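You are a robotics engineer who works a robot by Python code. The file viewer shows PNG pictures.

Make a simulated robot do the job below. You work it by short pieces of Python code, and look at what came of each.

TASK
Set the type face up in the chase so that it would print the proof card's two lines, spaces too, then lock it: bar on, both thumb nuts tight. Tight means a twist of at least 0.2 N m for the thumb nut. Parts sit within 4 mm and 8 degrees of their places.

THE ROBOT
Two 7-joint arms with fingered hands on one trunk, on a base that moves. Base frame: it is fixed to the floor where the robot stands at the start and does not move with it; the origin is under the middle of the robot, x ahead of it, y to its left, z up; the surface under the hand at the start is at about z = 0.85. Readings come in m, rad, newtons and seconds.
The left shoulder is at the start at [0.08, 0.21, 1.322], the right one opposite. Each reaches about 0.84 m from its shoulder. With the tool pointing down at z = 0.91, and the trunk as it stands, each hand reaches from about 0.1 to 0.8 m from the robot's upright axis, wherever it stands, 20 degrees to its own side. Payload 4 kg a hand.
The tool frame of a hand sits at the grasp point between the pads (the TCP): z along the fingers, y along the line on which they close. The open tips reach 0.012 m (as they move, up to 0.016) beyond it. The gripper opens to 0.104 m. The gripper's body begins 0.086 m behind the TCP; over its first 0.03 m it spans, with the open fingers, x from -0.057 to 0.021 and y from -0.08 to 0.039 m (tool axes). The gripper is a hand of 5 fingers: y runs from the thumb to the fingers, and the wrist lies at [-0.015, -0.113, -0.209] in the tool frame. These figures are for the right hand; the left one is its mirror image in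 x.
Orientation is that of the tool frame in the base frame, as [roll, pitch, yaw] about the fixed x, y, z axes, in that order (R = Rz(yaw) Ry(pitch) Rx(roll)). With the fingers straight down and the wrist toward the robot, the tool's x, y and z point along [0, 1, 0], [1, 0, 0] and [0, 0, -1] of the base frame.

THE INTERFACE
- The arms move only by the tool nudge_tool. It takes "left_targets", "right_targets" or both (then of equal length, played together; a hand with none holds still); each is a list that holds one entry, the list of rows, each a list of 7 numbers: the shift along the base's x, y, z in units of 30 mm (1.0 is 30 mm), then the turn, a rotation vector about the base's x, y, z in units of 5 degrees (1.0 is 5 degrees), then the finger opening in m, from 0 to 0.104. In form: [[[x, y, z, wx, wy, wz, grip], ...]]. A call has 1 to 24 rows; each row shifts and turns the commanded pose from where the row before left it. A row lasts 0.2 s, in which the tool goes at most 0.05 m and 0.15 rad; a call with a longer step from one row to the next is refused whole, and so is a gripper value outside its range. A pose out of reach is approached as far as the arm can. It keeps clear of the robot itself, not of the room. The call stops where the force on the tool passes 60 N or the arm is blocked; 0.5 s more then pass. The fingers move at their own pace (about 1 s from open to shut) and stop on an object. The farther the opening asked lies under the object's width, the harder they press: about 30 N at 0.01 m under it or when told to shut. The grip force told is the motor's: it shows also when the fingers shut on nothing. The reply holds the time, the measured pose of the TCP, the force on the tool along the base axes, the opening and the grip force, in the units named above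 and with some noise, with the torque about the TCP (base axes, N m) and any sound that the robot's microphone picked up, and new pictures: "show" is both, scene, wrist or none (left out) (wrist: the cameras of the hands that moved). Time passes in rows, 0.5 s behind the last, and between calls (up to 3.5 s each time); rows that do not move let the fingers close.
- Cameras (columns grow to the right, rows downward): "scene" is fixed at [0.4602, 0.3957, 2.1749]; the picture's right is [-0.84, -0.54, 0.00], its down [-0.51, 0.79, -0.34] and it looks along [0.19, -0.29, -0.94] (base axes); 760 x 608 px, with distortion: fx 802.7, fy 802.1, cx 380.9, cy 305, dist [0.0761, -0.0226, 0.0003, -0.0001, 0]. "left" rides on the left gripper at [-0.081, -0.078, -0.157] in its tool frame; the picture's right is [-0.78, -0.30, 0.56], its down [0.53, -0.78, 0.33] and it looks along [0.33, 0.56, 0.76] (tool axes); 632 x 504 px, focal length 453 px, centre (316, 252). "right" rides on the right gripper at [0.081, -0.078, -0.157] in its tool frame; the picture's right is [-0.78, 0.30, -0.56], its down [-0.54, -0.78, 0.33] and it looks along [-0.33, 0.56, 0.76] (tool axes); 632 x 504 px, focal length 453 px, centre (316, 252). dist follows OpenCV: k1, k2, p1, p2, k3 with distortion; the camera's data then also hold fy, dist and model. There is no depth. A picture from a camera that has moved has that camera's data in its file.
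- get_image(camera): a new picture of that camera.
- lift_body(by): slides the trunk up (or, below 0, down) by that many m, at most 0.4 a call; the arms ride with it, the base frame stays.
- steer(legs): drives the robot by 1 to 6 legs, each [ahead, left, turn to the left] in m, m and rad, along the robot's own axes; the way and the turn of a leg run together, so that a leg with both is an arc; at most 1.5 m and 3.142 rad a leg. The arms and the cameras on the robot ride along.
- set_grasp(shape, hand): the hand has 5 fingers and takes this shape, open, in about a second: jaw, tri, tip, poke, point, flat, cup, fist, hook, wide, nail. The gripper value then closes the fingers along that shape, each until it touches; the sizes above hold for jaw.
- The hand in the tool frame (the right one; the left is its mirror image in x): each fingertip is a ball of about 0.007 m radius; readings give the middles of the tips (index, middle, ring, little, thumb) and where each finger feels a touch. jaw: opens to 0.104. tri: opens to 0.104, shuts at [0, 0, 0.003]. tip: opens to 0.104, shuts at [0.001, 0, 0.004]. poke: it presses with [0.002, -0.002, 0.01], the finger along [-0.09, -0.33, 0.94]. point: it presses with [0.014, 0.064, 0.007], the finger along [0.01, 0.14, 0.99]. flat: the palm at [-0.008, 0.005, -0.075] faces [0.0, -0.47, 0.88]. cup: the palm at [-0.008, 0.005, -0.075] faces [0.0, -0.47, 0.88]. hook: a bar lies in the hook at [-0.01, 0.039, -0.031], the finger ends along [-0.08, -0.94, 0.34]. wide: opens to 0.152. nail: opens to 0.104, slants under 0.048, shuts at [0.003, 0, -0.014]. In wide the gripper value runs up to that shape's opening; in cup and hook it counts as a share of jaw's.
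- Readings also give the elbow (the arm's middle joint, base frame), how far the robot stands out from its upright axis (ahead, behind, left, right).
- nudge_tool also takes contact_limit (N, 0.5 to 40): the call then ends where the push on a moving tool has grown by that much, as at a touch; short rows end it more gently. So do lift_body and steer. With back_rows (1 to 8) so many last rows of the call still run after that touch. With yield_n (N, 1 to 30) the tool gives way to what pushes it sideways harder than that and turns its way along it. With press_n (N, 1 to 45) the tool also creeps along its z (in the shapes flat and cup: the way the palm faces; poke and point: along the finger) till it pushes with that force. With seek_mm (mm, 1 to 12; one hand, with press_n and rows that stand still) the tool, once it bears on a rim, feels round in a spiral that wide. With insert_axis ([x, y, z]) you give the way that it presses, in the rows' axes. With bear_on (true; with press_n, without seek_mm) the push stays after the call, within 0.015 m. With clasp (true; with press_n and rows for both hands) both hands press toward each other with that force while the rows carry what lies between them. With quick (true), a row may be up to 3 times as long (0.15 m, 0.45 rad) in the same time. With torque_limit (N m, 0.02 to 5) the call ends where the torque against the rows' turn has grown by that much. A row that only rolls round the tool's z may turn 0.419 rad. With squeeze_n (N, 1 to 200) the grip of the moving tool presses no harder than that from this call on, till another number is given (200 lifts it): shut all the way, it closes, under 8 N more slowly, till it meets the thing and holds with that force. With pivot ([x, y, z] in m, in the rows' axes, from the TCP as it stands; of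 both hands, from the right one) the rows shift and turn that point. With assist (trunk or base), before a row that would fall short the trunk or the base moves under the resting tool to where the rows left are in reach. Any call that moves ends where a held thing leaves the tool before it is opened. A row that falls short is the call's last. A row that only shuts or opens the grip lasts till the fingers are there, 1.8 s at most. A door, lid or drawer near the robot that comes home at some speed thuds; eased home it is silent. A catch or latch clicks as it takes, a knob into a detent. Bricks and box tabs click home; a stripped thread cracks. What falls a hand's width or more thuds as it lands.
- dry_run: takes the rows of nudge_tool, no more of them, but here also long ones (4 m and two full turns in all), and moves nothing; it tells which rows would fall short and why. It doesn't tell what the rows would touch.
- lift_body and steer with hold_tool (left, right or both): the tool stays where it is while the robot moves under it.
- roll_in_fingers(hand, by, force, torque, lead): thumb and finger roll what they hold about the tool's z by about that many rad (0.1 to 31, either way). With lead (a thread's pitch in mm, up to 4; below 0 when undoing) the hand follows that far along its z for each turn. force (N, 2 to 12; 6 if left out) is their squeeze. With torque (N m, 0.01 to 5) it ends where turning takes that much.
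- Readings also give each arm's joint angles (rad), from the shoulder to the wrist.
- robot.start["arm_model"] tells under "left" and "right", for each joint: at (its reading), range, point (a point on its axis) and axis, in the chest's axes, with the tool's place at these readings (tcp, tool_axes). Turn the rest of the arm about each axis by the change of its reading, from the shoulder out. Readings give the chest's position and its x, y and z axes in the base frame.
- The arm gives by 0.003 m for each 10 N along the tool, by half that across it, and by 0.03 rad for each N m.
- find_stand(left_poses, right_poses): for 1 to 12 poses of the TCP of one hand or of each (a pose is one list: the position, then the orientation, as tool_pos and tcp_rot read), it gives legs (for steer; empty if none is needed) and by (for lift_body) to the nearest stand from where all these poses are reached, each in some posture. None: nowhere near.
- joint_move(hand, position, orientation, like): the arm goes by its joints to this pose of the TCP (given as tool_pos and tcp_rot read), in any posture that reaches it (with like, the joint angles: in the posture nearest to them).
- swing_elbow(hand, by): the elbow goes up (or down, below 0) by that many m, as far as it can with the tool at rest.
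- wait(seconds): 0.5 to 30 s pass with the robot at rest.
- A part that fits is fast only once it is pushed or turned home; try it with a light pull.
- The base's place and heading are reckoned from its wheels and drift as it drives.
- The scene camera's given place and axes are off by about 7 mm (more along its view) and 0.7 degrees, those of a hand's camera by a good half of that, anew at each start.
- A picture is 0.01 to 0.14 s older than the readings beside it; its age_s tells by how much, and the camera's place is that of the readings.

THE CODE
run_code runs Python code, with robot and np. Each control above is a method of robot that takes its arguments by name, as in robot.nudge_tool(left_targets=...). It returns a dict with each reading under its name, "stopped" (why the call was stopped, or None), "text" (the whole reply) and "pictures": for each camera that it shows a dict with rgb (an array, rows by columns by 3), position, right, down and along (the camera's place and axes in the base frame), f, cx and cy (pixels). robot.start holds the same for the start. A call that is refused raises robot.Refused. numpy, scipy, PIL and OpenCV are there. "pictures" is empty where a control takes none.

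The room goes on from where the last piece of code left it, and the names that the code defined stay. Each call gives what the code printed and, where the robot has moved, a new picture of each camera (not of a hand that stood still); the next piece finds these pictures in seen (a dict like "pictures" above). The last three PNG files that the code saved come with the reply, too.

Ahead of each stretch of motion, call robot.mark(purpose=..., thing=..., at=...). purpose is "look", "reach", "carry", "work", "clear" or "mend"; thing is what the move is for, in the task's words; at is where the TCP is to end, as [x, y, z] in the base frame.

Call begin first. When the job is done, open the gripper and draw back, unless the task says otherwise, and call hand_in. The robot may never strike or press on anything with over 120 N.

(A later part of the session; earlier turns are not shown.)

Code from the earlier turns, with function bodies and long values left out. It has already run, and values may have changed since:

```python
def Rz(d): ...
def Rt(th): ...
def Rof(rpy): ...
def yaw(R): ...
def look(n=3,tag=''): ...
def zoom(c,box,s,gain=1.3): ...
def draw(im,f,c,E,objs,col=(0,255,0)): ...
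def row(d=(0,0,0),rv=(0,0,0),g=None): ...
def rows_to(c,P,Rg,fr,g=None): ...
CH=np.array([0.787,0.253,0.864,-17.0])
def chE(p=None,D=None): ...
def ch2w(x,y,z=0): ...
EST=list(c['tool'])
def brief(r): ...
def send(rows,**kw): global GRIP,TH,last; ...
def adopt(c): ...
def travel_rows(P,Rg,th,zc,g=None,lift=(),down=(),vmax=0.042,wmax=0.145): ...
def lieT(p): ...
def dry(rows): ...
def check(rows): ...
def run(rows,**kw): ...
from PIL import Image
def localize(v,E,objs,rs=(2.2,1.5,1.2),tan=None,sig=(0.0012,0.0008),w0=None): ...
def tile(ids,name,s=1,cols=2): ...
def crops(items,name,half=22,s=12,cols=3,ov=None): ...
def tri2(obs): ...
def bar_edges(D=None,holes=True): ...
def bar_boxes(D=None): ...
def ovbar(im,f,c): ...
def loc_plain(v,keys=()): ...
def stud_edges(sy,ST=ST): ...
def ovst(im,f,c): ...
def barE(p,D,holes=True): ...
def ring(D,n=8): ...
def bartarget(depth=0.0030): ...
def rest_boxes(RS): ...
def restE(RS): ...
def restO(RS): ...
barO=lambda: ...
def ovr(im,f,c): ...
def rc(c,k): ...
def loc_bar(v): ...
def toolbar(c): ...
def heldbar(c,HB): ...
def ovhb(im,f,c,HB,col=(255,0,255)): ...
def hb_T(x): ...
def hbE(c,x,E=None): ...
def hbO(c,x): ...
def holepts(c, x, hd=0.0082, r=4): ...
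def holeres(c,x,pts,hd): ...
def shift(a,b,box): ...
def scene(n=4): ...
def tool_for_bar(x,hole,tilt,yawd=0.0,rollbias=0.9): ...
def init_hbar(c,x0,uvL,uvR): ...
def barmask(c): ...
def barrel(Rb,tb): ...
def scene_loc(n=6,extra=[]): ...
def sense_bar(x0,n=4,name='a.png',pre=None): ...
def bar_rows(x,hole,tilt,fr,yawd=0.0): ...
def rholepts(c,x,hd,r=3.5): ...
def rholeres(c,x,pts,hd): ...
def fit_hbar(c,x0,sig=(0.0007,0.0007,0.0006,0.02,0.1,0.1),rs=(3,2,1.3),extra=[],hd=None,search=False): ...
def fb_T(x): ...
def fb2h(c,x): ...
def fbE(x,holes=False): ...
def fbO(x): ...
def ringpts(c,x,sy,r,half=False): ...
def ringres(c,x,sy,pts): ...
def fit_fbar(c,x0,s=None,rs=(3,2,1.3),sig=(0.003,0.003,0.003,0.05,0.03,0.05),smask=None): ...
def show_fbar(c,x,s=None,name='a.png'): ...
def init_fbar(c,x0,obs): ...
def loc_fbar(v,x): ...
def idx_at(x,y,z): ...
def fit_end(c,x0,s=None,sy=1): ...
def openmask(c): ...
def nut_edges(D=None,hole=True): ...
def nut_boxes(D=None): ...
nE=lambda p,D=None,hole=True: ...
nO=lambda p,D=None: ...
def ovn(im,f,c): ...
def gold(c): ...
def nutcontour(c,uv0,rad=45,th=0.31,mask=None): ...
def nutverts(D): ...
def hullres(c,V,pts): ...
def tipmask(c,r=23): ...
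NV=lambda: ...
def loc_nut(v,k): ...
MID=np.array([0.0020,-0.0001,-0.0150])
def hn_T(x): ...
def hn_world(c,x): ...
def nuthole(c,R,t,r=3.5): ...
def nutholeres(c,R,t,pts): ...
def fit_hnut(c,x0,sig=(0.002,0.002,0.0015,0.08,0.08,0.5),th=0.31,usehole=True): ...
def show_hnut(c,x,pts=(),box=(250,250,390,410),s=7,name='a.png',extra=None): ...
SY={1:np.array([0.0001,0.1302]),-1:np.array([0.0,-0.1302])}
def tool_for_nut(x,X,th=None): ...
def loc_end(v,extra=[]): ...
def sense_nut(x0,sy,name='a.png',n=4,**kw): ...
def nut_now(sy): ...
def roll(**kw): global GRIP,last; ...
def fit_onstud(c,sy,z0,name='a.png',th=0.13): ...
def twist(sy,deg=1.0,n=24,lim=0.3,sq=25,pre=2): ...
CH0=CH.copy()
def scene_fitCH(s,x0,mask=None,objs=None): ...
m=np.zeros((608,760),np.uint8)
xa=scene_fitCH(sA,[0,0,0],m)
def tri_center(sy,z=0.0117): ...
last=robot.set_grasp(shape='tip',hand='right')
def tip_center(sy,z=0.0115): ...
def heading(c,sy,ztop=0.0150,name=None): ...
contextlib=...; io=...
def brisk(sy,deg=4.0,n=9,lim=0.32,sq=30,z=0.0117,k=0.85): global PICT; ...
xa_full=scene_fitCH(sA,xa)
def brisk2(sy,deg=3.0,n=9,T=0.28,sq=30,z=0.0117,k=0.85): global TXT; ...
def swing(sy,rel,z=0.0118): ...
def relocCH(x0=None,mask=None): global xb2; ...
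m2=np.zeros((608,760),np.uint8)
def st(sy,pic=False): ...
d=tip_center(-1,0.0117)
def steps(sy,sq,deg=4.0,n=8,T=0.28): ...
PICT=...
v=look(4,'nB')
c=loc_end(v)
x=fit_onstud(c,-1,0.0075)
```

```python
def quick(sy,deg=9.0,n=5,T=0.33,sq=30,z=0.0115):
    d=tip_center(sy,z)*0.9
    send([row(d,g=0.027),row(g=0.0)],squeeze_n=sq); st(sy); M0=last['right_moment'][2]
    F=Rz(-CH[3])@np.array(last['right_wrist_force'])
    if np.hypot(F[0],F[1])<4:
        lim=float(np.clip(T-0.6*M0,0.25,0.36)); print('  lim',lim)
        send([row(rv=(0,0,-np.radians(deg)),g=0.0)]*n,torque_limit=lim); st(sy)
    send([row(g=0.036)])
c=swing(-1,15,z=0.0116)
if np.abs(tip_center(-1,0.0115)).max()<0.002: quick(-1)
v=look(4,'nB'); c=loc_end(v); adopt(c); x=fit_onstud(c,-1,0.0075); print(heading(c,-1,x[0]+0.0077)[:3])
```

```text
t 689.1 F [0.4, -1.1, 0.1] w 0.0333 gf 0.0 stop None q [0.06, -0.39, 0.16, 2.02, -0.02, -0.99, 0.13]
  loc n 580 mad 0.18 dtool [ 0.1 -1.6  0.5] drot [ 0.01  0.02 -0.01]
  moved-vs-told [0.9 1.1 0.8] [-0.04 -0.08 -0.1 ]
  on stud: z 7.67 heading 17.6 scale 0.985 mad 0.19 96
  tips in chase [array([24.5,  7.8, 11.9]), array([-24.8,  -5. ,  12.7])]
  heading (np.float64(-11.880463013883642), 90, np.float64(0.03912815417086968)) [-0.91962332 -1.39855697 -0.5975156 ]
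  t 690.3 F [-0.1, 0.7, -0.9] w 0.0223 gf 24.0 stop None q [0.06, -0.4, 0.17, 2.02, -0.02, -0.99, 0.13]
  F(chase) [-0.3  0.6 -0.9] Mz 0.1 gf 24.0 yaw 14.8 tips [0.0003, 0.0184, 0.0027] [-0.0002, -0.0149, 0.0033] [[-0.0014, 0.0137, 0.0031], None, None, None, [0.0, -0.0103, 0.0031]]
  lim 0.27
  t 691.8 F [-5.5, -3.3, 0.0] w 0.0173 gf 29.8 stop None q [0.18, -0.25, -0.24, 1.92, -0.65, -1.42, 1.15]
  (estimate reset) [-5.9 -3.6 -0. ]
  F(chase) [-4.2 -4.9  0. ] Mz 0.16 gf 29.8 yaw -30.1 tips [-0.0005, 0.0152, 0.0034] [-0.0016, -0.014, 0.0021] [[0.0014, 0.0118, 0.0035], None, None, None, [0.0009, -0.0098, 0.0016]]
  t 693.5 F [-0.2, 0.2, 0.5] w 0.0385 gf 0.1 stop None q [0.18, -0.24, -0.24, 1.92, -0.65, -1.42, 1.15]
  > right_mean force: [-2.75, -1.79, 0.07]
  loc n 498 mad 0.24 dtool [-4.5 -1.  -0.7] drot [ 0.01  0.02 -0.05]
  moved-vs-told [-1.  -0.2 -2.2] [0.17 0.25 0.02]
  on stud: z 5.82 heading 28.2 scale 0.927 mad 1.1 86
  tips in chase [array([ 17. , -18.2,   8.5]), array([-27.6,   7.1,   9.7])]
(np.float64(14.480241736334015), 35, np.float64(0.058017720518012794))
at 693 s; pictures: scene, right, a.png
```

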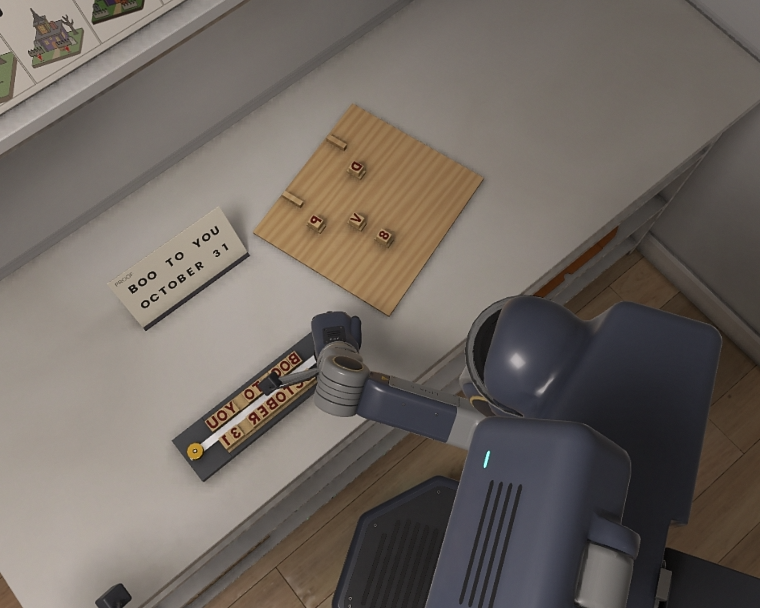

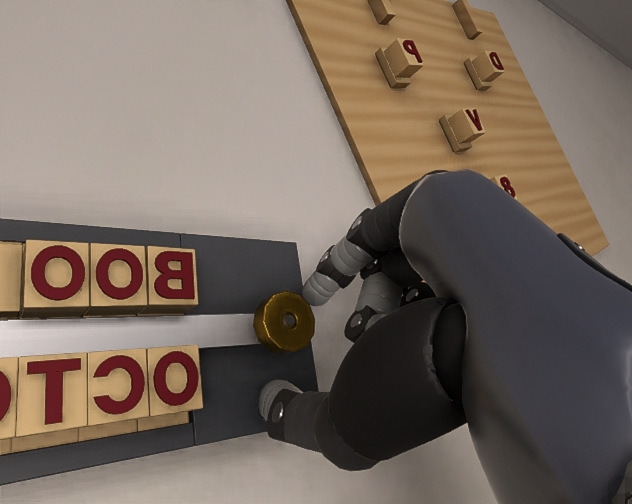

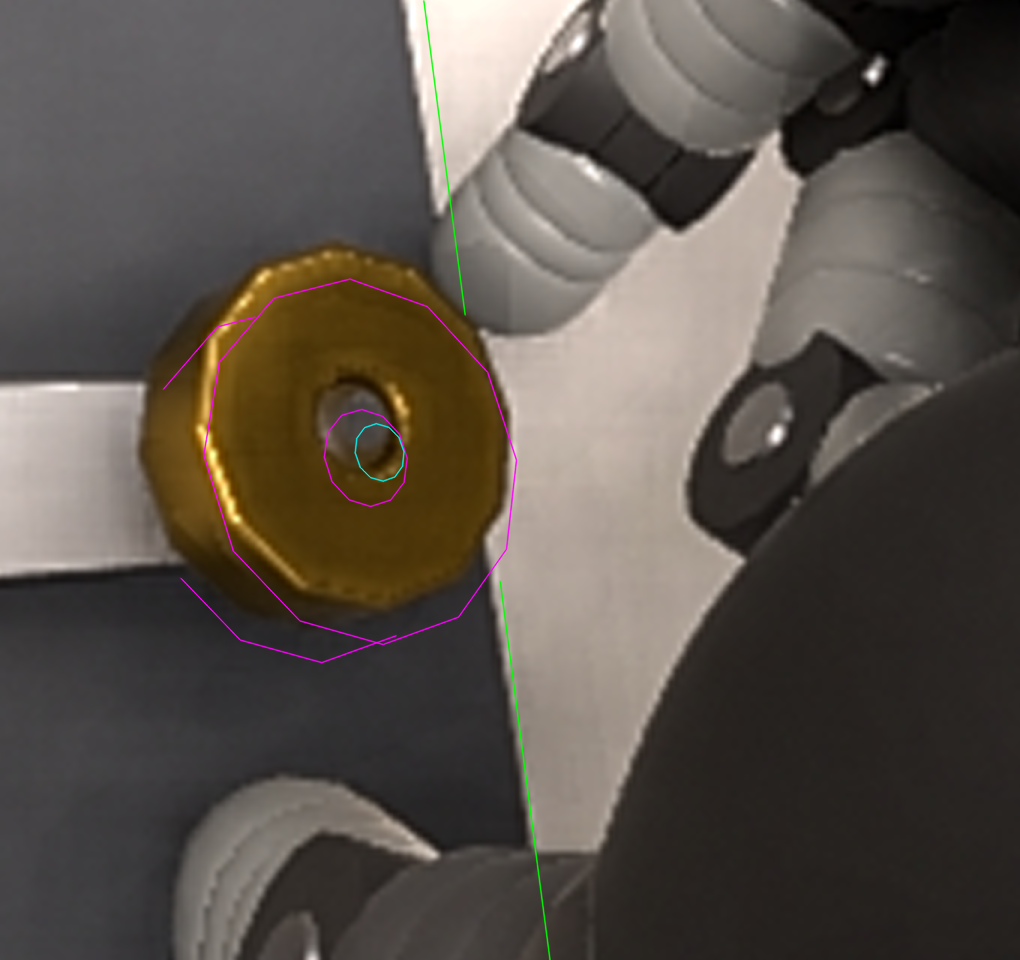

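```python
s2,cands=relocCH(mask=m2)
CH3=CH.copy(); xb2=np.median(np.array(cands),0); dx4=xb2-xa_full; CH[:]=CH0+[dx4[0],dx4[1],0,dx4[2]]
v=look(6,'nB'); c=loc_end(v); adopt(c); x=fit_onstud(c,-1,0.0075); print(heading(c,-1,x[0]+0.0077)[:3]); print(tip_center(-1,0.0117)*1000)
```

```text
[-3.57 -3.02  0.34]
    [ -6.02 -10.96   0.34]
    [-3.57 -3.03  0.34]
    [ -6.03 -10.98   0.34]
    [-8.8  -9.49  0.35]
  loc n 513 mad 0.21 dtool [-1.4 -3.1 -0. ] drot [0.   0.05 0.  ]
  moved-vs-told [ 3.1 -2.1  0.6] [-0.01  0.03  0.06]
  on stud: z 0.63 heading 24.9 scale 0.977 mad 0.85 85
  tips in chase [array([ 14.4, -14.8,   9.1]), array([-29.6,  11.6,  10.3])]
(np.float64(7.373449693854042), 64, np.float64(0.05991504784909729))
[ 7.40071263 -0.41989334  1.9586873 ]
at 693 s; pictures: a.png
```

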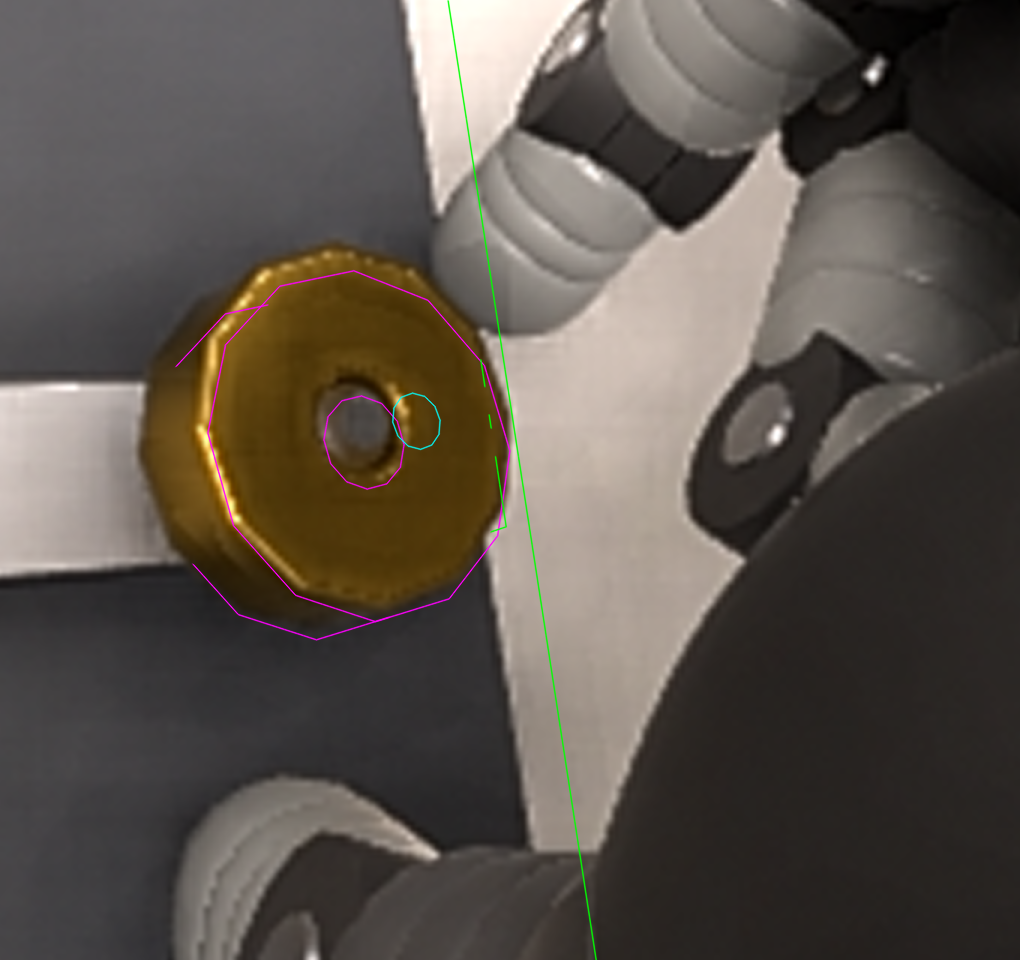

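```python
xb2=cands[0]; dx4=xb2-xa_full; CH[:]=CH0+[dx4[0],dx4[1],0,dx4[2]]
c=loc_end(v); adopt(c); x=fit_onstud(c,-1,0.0075); print(heading(c,-1,x[0]+0.0077)[:3]); print(tip_center(-1,0.0117)*1000)
im,f=zoom(s2,(160,310,380,490),5,1.3); q=xb2; draw(im,f,s2,chE(np.array([CH0[0]+q[0],CH0[1]+q[1],CH0[2],CH0[3]+q[2]])),[]); Image.fromarray(im).save('b.png')
```

```text
loc n 561 mad 0.25 dtool [-0.5 -0.3  0.8] drot [0.02 0.   0.04]
  moved-vs-told [0.9 2.8 0.9] [ 0.02 -0.04  0.03]
  on stud: z 7.52 heading 0.8 scale 0.985 mad 0.25 84
  tips in chase [array([ 14. , -18.7,  10. ]), array([-30. ,   7.6,  11.2])]
(np.float64(0.7277182603702226), 68, np.float64(0.0494864174120222))
[8.96416023 3.22337989 1.09458681]
at 693 s; pictures: a.png, b.png
```

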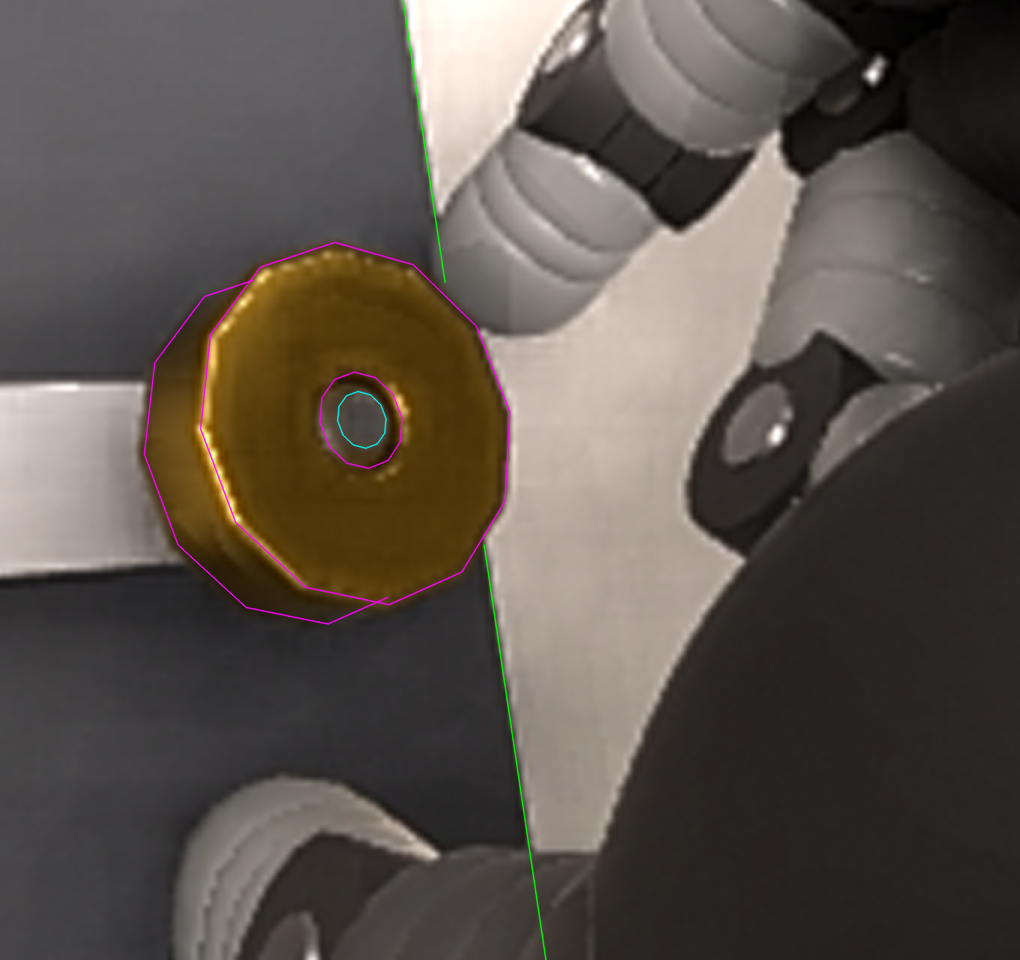

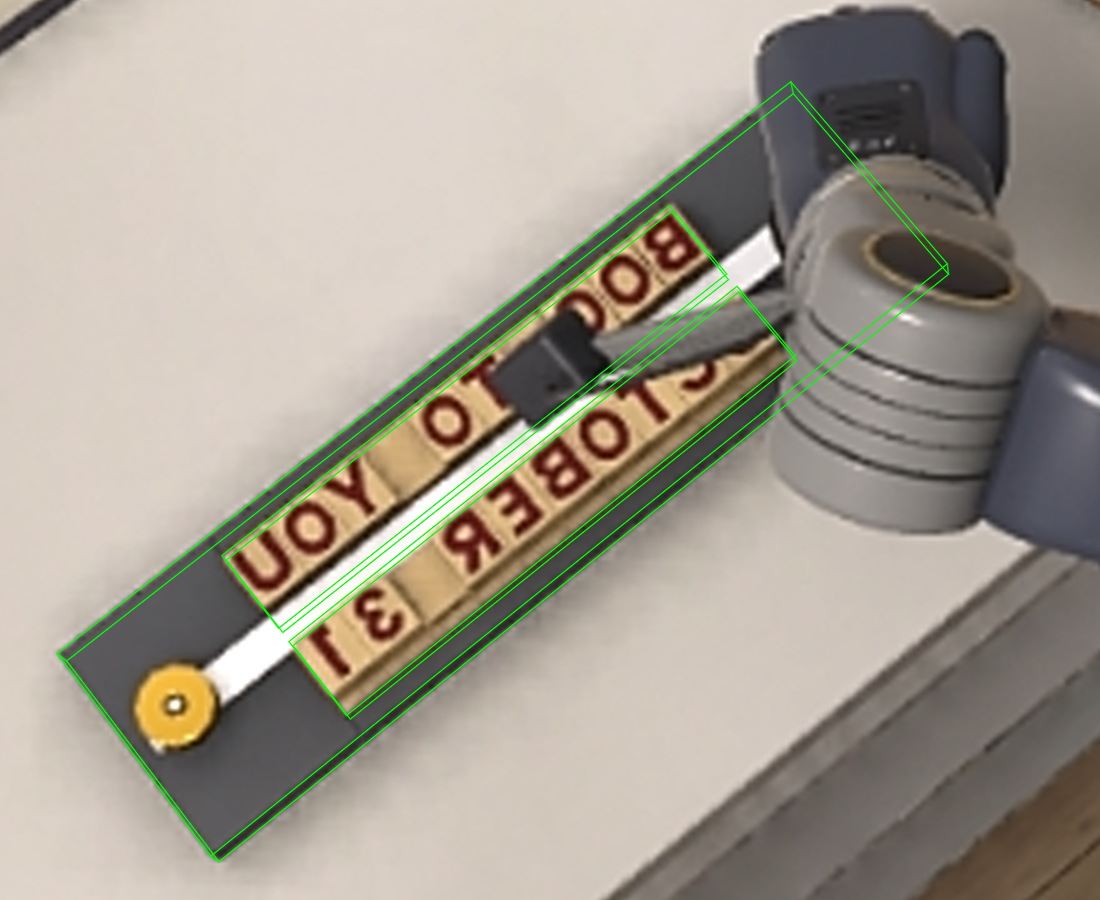

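```python
R=Rt(CH[3]+0); P=ch2w(*SY[1],0.0275)-R@np.array([0.0003,0,0.0033])
robot.mark(purpose='reach',thing='thumb nut',at=[float(a) for a in P-[0,0,0.016]])
rows=travel_rows(P,R,CH[3],CH[2]+0.045,0.038,lift=(0.007,0.012),down=(0.004,),vmax=0.036); print(len(rows))
run(rows)
v=look(4,'n'); c=loc_end(v); adopt(c); x=fit_onstud(c,1,0.0075); print(heading(c,1,x[0]+0.0077)[:3]); print(tip_center(1,0.0115)*1000)
s3=scene(8); xb3=scene_fitCH(s3,xb2,m); print((xb3-xa)*[1000,1000,1], dx4*[1000,1000,1])
```

```text
13
  t 697.2 F [0.2, -1.3, 0.2] w 0.039 gf 0.0 stop None q [-0.17, 0.36, -0.52, 1.44, -0.42, -1.52, 1.21]
  loc n 119 mad 0.15 dtool [ 0.2 -0.2  0.1] drot [ 0.01 -0.01 -0.01]
  moved-vs-told [ 2.1  1.8 -0.9] [0.44 0.13 0.1 ]
  on stud: z 7.45 heading 27.8 scale 0.983 mad 0.14 87
  tips in chase [array([26.6,  2.9, 25.5]), array([-26.4,   2. ,  27.1])]
(np.float64(-3.120001172279224), 107, np.float64(0.03548704445231188))
[ -2.13090891  -2.06942851 -14.79623697]
  fit [-3.46 -3.47] 0.42 39 0.12
[-3.49404297 -2.9071238   0.34979709] [-3.56835202 -3.02451702  0.339111  ]
at 697 s; pictures: scene, right, a.png
```

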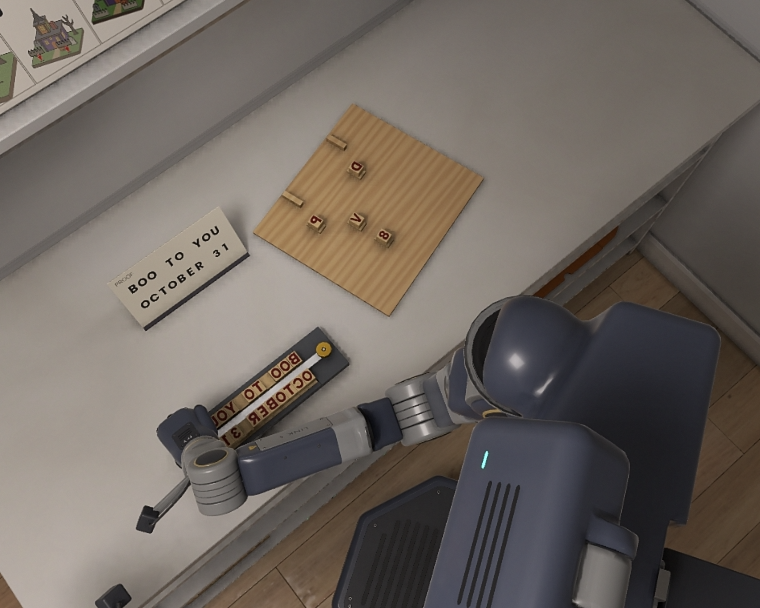

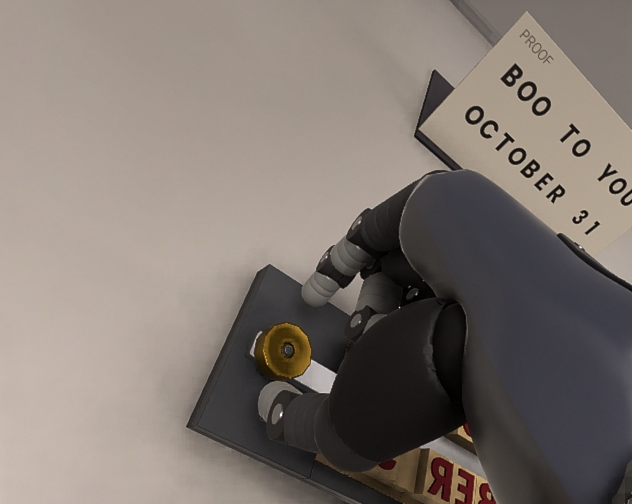

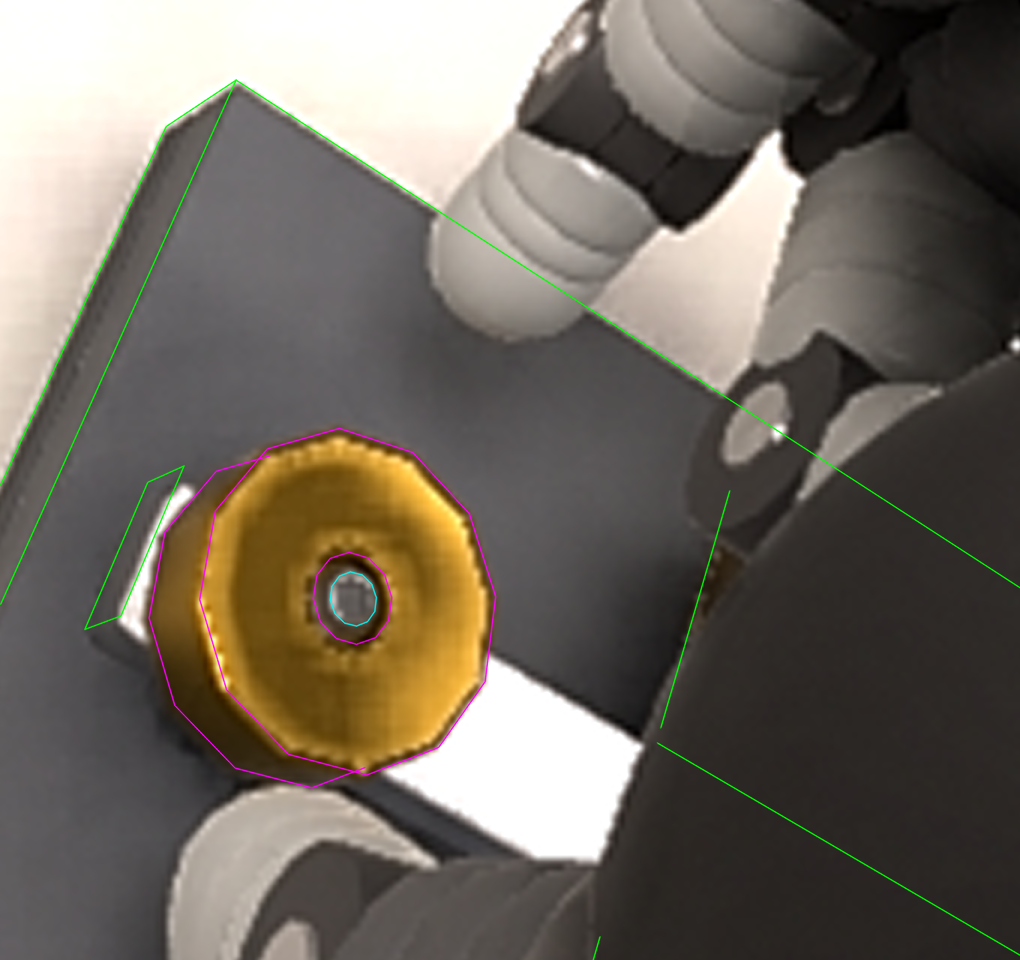

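```python
d=tip_center(1,0.0118)
robot.mark(purpose='work',thing='thumb nut',at=[float(a) for a in EST[0]+d])
send([row(d*[0.6,0.6,0.25],g=0.036),row(d*[0.4,0.4,0.35],g=0.034),row(d*[0,0,0.28],g=0.032),row(d*[0,0,0.12],g=0.032)])
v=look(4,'n'); c=loc_end(v); adopt(c); x=fit_onstud(c,1,0.0075); print(heading(c,1,x[0]+0.0077)[:3]); print(tip_center(1,0.0115)*1000)
if np.abs(tip_center(1,0.0115)).max()<0.002:
    quick(1,deg=9.5,n=3,z=0.0117)
    v=look(4,'n'); c=loc_end(v); adopt(c); x=fit_onstud(c,1,0.0075); print(heading(c,1,x[0]+0.0077)[:3])
```

```text
t 698.5 F [0.1, -0.1, -0.1] w 0.0301 gf 0.1 stop None q [-0.17, 0.34, -0.52, 1.41, -0.44, -1.48, 1.23]
  loc n 108 mad 0.1 dtool [-0.6  0.9  0.3] drot [ 0.01 -0.01 -0.01]
  moved-vs-told [0.6 1.  0.7] [-0.    0.02 -0.01]
  on stud: z 7.44 heading 27.7 scale 0.98 mad 0.16 86
  tips in chase [array([23.3,  0.5, 12.2]), array([-23. ,   1.1,  12.9])]
(np.float64(-2.689576937172948), 77, np.float64(0.05988874577276704))
[-0.60989087 -1.02793048 -1.04795041]
  t 699.5 F [-0.1, -1.0, -0.6] w 0.0224 gf 29.8 stop None q [-0.17, 0.34, -0.52, 1.41, -0.44, -1.48, 1.23]
  F(chase) [ 0.2 -1.  -0.6] Mz -0.03 gf 29.8 yaw 0.1 tips [-0.0003, 0.018, 0.0043] [0.0006, -0.0166, 0.0016] [[0.0014, 0.0147, 0.0038], None, None, None, [0.0004, -0.0106, 0.0025]]
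  lim 0.34800000000000003
  t 700.6 F [4.8, 3.3, 0.4] w 0.0176 gf 30.1 stop None q [-0.34, 0.51, -0.44, 1.18, -0.44, -1.75, 1.71]
  F(chase) [3.6 4.6 0.4] Mz 0.18 gf 30.1 yaw -28.4 tips [0.0019, 0.0158, 0.0029] [-0.0084, -0.0148, 0.0021] [[0.0003, 0.0119, 0.0031], None, None, None, [-0.0062, -0.0105, 0.0016]]
  t 702.9 F [-0.3, 0.4, 0.3] w 0.0372 gf 0.1 stop None q [-0.34, 0.51, -0.44, 1.17, -0.44, -1.74, 1.71]
  > right_mean force: [-0.02, 0.01, -0.4]
  loc n 56 mad 0.17 dtool [ 0.7 -0.1 -0.2] drot [-0. -0.  0.]
  moved-vs-told [1.6 2.9 1.1] [ 0.05 -0.56  0.23]
  on stud: z 7.64 heading 26.4 scale 0.984 mad 0.27 96
  tips in chase [array([22.8, -9.2, 12.4]), array([-21.6,  15.6,  12.9])]
(np.float64(-4.798840439123282), 82, np.float64(0.11762839526213398))
at 703 s; pictures: scene, right, a.png
```

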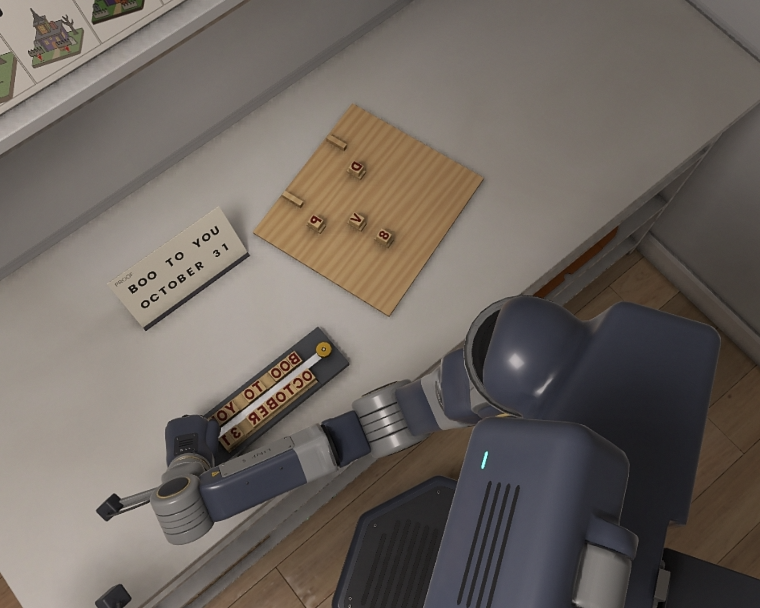

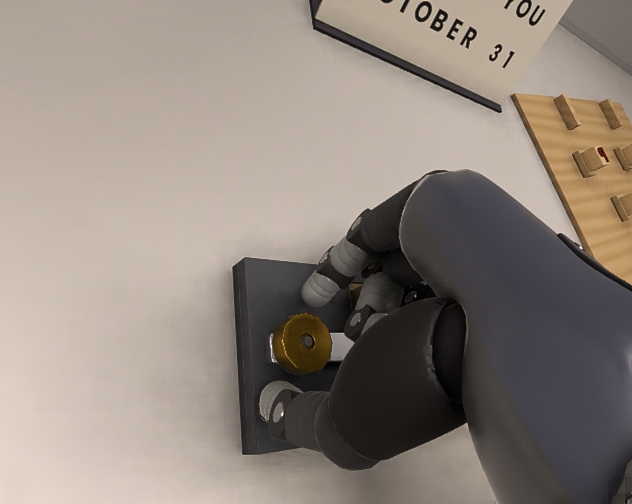

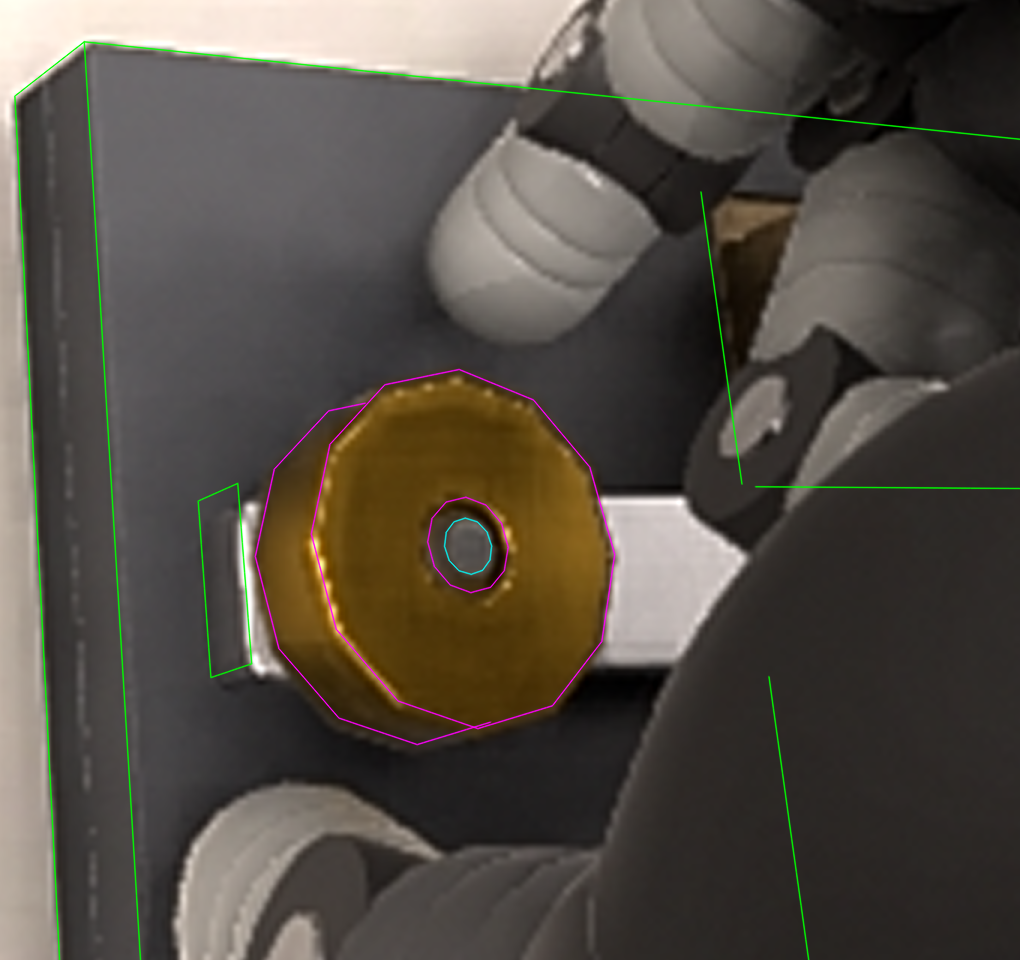

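```python
def firm(sy,deg=9.0,n=4,T=0.29,sq=21,z=0.0115,ff=(0.0008,0.001,0.001,0.0003,0,0)):
    d=tip_center(sy,z)*0.9
    send([row(d,g=0.027),row(g=0.0),row(g=0.0)],squeeze_n=sq); st(sy); M0=last['right_moment'][2]
    F=Rz(-CH[3])@np.array(last['right_wrist_force'])
    if np.hypot(F[0],F[1])<4 and last['right_gripper_force']>sq-4:
        lim=float(np.clip(T-0.6*M0,0.22,0.32)); print('  lim',lim)
        rows=[row(Rz(-deg*(i+.5))@EST[1][:,0]*[1,1,0]*ff[i],(0,0,-np.radians(deg)),g=0.0) for i in range(n)]
        send(rows,torque_limit=lim); st(sy)
        global PICT; PICT=look(1,'tw')
    send([row(g=0.036)])
c=swing(1,8,z=0.0117)
if np.abs(tip_center(1,0.0115)).max()>0.002:
    d=tip_center(1,0.0115); send([row(d*0.6),row(d*0.4)]); v=look(3,'n'); c=loc_end(v); adopt(c); print(tip_center(1,0.0115)*1000)
firm(1)
v=look(4,'n'); c=loc_end(v); adopt(c); x=fit_onstud(c,1,0.0075); print(heading(c,1,x[0]+0.0077)[:3])
```

```text
t 705.1 F [-0.1, -0.5, -0.3] w 0.0372 gf 0.1 stop None q [-0.13, 0.29, -0.52, 1.46, -0.43, -1.4, 1.08]
  loc n 113 mad 0.1 dtool [ 0.6 -0.1  0.4] drot [ 0.01 -0.01 -0.02]
  moved-vs-told [-1.8 -3.1 -2.1] [-0.55  0.04 -0.51]
  on stud: z 7.2 heading 26.6 scale 0.979 mad 0.21 86
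  tips in chase [array([24.2, -0.7,  8.7]), array([-26.3,  -6.5,   9.3])]
  heading (np.float64(-4.291308702960141), 68, np.float64(0.07067112896764538)) [1.74715216 2.82398907 2.70565162]
  t 705.9 F [-0.9, 0.4, 0.4] w 0.0372 gf 0.1 stop None q [-0.14, 0.3, -0.52, 1.45, -0.42, -1.41, 1.09]
  loc n 113 mad 0.12 dtool [ 1.3  0.6 -0.3] drot [ 0.02 -0.01 -0.02]
  moved-vs-told [-0.4  0.3 -0.9] [-0.06  0.01  0.04]
[ 0.38801064 -0.26238271  0.86958756]
  t 707.7 F [0.6, 3.4, 0.1] w 0.0232 gf 20.8 stop None q [-0.14, 0.31, -0.52, 1.45, -0.42, -1.41, 1.09]
  > right_mean force: [0.76, 1.37, 0.03]
  F(chase) [0.3 1.5 0. ] Mz -0.01 gf 20.8 yaw 7.6 tips [0.0034, 0.0166, 0.0031] [0.0009, -0.0159, 0.0018] [[0.0006, 0.0131, 0.0031], None, None, None, [-0.0014, -0.0122, 0.0021]]
  lim 0.296
  t 709.1 F [8.6, 6.4, 4.8] w 0.0184 gf 21.0 stop None q [-0.36, 0.53, -0.41, 1.16, -0.44, -1.75, 1.69]
  (estimate reset) [4.9 3.4 4.9]
  F(chase) [6.3 8.7 4.8] Mz 0.23 gf 21.0 yaw -28.0 tips [0.0021, 0.012, 0.0024] [-0.0052, -0.0098, 0.0002] [[-0.0018, 0.012, 0.0082], None, None, None, [-0.0068, -0.0102, 0.0082]]
  t 711.5 F [-0.4, -0.1, -0.3] w 0.0369 gf 0.1 stop None q [-0.36, 0.53, -0.42, 1.16, -0.44, -1.74, 1.69]
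  > right_mean force: [0.01, -0.45, 0.29]
  loc n 46 mad 0.16 dtool [-0.7 -0.2  0.7] drot [-0.01  0.   -0.  ]
  moved-vs-told [1.  1.2 1.1] [ 0.14 -0.26  0.66]
  on stud: z 7.66 heading 27.1 scale 0.986 mad 0.3 89
  tips in chase [array([26.7, -3.6, 17.8]), array([-18.2,  20.5,  18. ])]
(np.float64(-4.756680655383704), 103, np.float64(0.13751493497007594))
at 712 s; pictures: scene, right, a.png
```

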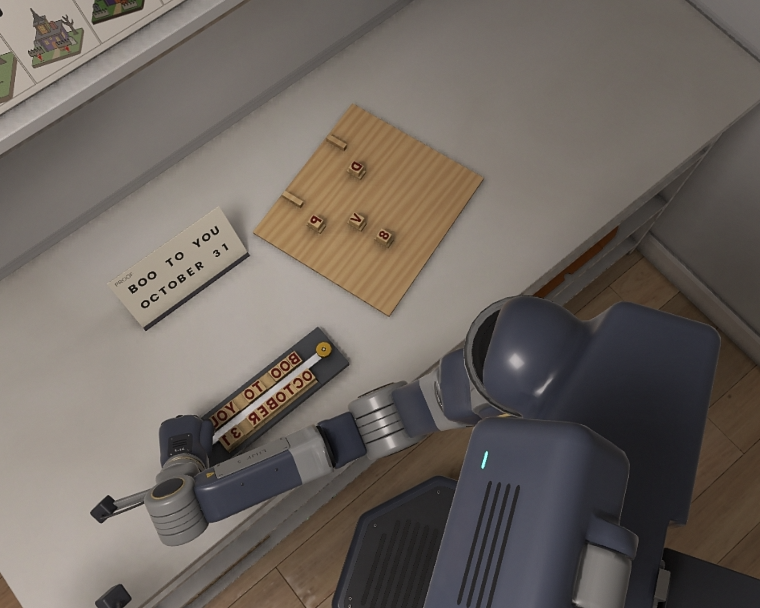

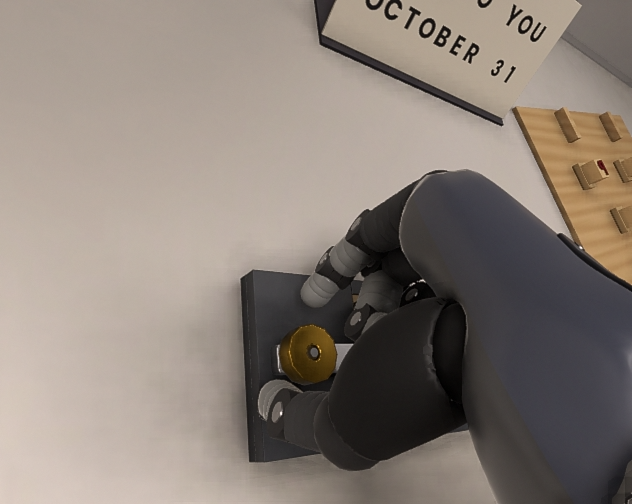

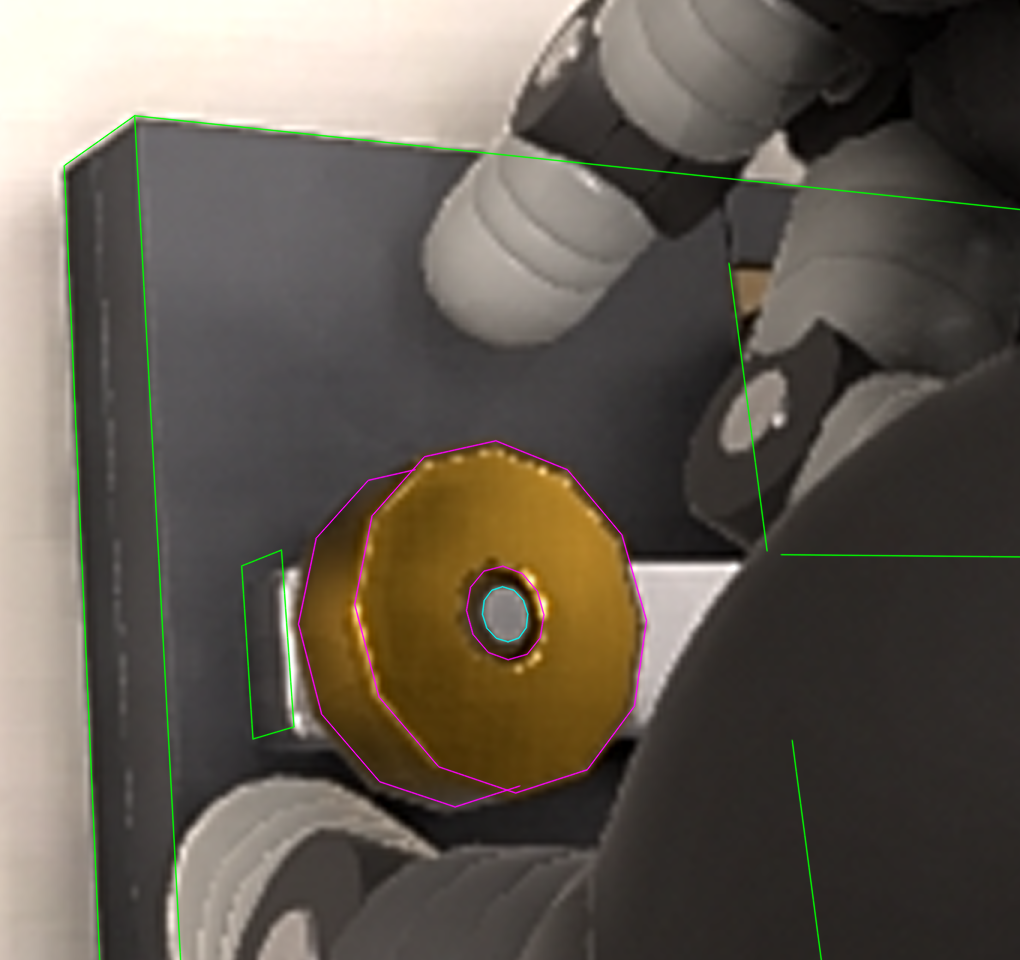

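```python
R=Rt(CH[3]+0); P=ch2w(*SY[-1],0.0275)-R@MID
robot.mark(purpose='reach',thing='thumb nut',at=[float(a) for a in P-[0,0,0.0147]])
send([row((0,0,0.006)),row((0,0,0.011),g=0.05),row((0,0,0.007),g=0.06)])
last=robot.set_grasp(shape='nail',hand='right'); GRIP=0.104; brief(last)
rows=travel_rows(P,R,CH[3],CH[2]+0.042,0.036,down=(0.008,0.005),vmax=0.036); print(len(rows))
run(rows,squeeze_n=12)
v=look(4,'nB'); c=loc_end(v); adopt(c); x=fit_onstud(c,-1,0.0075); print(heading(c,-1,x[0]+0.0077)[:3]); print(last['right_fingertips'][0],last['right_fingertips'][4])
def nail_center(sy,z=0.0128): return ch2w(*SY[sy],z)-(EST[0]+EST[1]@MID)
print(nail_center(-1)*1000)
```

```text
t 712.6 F [0.3, -0.4, 0.6] w 0.0587 gf 0.0 stop None q [-0.36, 0.54, -0.41, 1.22, -0.44, -1.82, 1.66]
  (estimate reset) [-5.6 -5.  -4.1]
  t 713.5 F [0.1, -0.3, -0.4] w 0.0992 gf 0.0 stop None q [-0.36, 0.54, -0.41, 1.22, -0.44, -1.82, 1.66]
12
  t 716.1 F [0.0, -0.1, 0.9] w 0.0363 gf 0.1 stop None q [0.18, -0.36, -0.01, 2.0, -0.26, -1.05, 0.44]
  loc n 558 mad 0.14 dtool [ 0.3  0.6 -0.1] drot [ 0.    0.05 -0.01]
  moved-vs-told [-0.6  0.4 -0.3] [0.35 0.26 0.29]
  on stud: z 7.5 heading 29.4 scale 0.984 mad 0.21 96
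  tips in chase [array([24.8,  0.1, 26.5]), array([-26.7,  -0.7,  27.3])]
(np.float64(0.13643279715082102), 106, np.float64(0.0428951673777096))
[0.0018, 0.0254, -0.0145] [0.0013, -0.0261, -0.0149]
[  0.57893501  -0.34557205 -14.39695161]
at 716 s; pictures: scene, right, a.png
```

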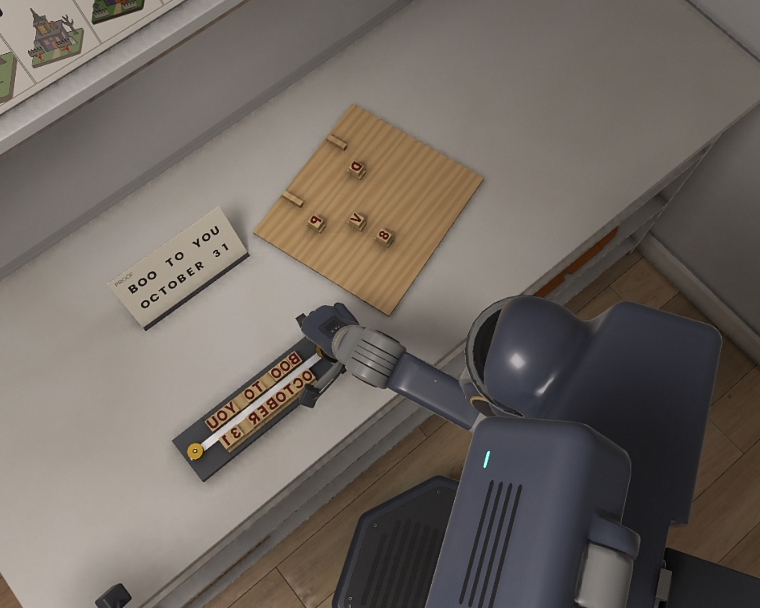

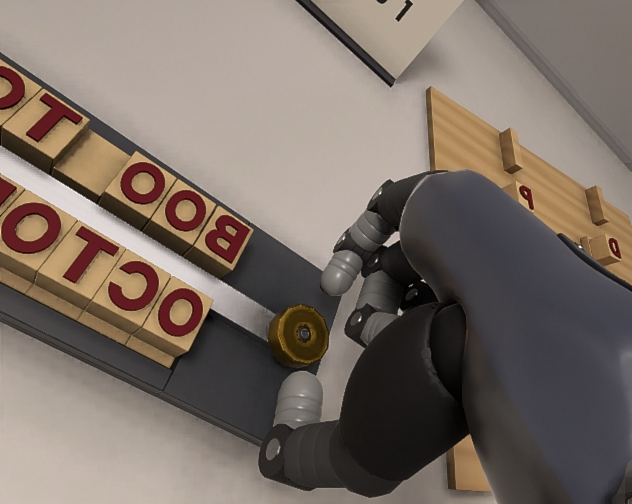

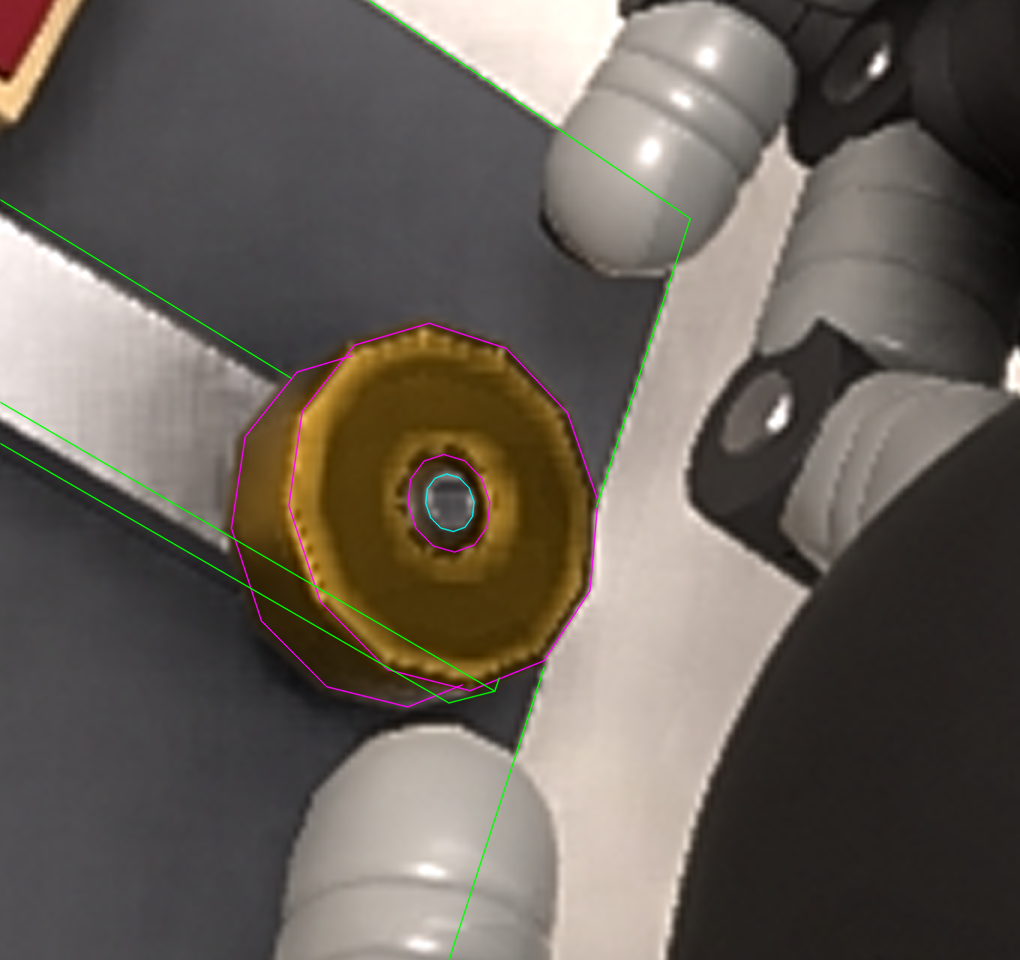

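```python
def pix_on_toolx(c,uv,xt):
    p,R=c['tool']; ray=c['along']+c['right']*(uv[0]-c['cx'])/c['f']+c['down']*(uv[1]-c['cy'])/c['f']
    o=R.T@(c['position']-p); r=R.T@ray; t=(xt-o[0])/r[0]; return o+t*r
for nm,uv in(('thumb IP cap',(273,450)),('index DIP cap',(343,238)),('index PIP cap',(381,190))):
    for xt in(0.008,0.012):
        q=pix_on_toolx(c,uv,xt); print(nm,xt,(q*1000).round(1),'height over chase at work',round(12.8-15-q[2]*1000,1))
```

```text
thumb IP cap 0.008 [  8.  -49.5 -22.4] height over chase at work 20.2
thumb IP cap 0.012 [ 12.  -51.  -30.1] height over chase at work 27.9
index DIP cap 0.008 [  8.   40.4 -20.7] height over chase at work 18.5
index DIP cap 0.012 [ 12.   33.9 -28.5] height over chase at work 26.3
index PIP cap 0.008 [  8.   58.3 -39.5] height over chase at work 37.3
index PIP cap 0.012 [ 12.   50.8 -46.3] height over chase at work 44.1
at 716 s; pictures: none, as the robot has not moved
```

```python
R=Rt(CH[3]+30); P=ch2w(*SY[-1],0.0122)-R@MID
robot.mark(purpose='work',thing='thumb nut',at=[float(a) for a in P])
rows=rows_to({'tool':EST},P,R,[(0.14,0.1),(0.26,0.22),(0.26,0.28),(0.22,0.26),(0.12,0.14)],g=0.033); check(rows); send(rows)
v=look(4,'nB'); c=loc_end(v); adopt(c); x=fit_onstud(c,-1,0.0075); print(heading(c,-1,x[0]+0.0077)[:3]); d=nail_center(-1,0.0118); print(d*1000)
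if np.abs(d).max()<0.002:
    send([row(d*0.9,g=0.027),row(g=0.0),row(g=0.0)],squeeze_n=24); st(-1); M0=last['right_moment'][2]
    F=Rz(-CH[3])@np.array(last['right_wrist_force'])
    if np.hypot(F[0],F[1])<3.5 and last['right_gripper_force']>18:
        lim=float(np.clip(0.29-0.6*M0,0.22,0.32)); print('  lim',lim)
        send([row(rv=(0,0,-np.radians(8.5)),g=0.0)]*5,torque_limit=lim); st(-1); PICT=look(1,'tw')
    send([row(g=0.04)])
    v=look(4,'nB'); c=loc_end(v); adopt(c); x=fit_onstud(c,-1,0.0075); print(heading(c,-1,x[0]+0.0077)[:3])
```

```text
t 717.4 F [-0.2, 0.7, -0.1] w 0.0321 gf 0.1 stop None q [0.05, -0.34, 0.31, 1.92, 0.32, -0.99, -0.37]
  loc n 552 mad 0.22 dtool [ 0.2 -0.1 -0.6] drot [ 0.05 -0.02 -0.04]
  moved-vs-told [ 1.  -0.2  0.4] [-0.13 -0.02 -0.08]
  on stud: z 8.0 heading 0.9 scale 0.99 mad 0.39 92
  tips in chase [array([22.6, 11.8, 11.2]), array([-19.2, -13. ,  13.4])]
(np.float64(-0.7716455831709084), 68, np.float64(0.03453183839603824))
[-0.95108697  0.1554577  -0.82889525]
  t 718.7 F [2.2, 0.5, -0.2] w 0.0222 gf 12.9 stop None q [0.05, -0.35, 0.31, 1.93, 0.32, -0.98, -0.37]
  > right_mean force: [1.13, 0.53, 0.16]
  F(chase) [0.9 0.8 0.2] Mz 0.0 gf 12.9 yaw 29.7 tips [0.0028, 0.018, -0.0134] [0.0015, -0.0176, -0.0163] [[0.0008, 0.0122, -0.0126], None, None, None, [0.0011, -0.0116, -0.0128]]
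  t 720.0 F [-0.4, -0.3, 0.8] w 0.041 gf 0.0 stop None q [0.05, -0.35, 0.31, 1.93, 0.32, -0.98, -0.37]
  > right_mean force: [0.61, 0.45, 0.37]
  loc n 537 mad 0.2 dtool [-0.7  1.   0.3] drot [ 0.04 -0.02 -0.02]
  moved-vs-told [-0.5 -0.1  0.1] [-0.02  0.04 -0.16]
  on stud: z 7.91 heading 0.3 scale 0.988 mad 0.36 96
  tips in chase [array([23.5, 13.5, 10.5]), array([-23.8, -14.7,  12.3])]
(np.float64(-2.994531729796819), 64, np.float64(0.06065239387534227))
at 720 s; pictures: scene, right, a.png
```

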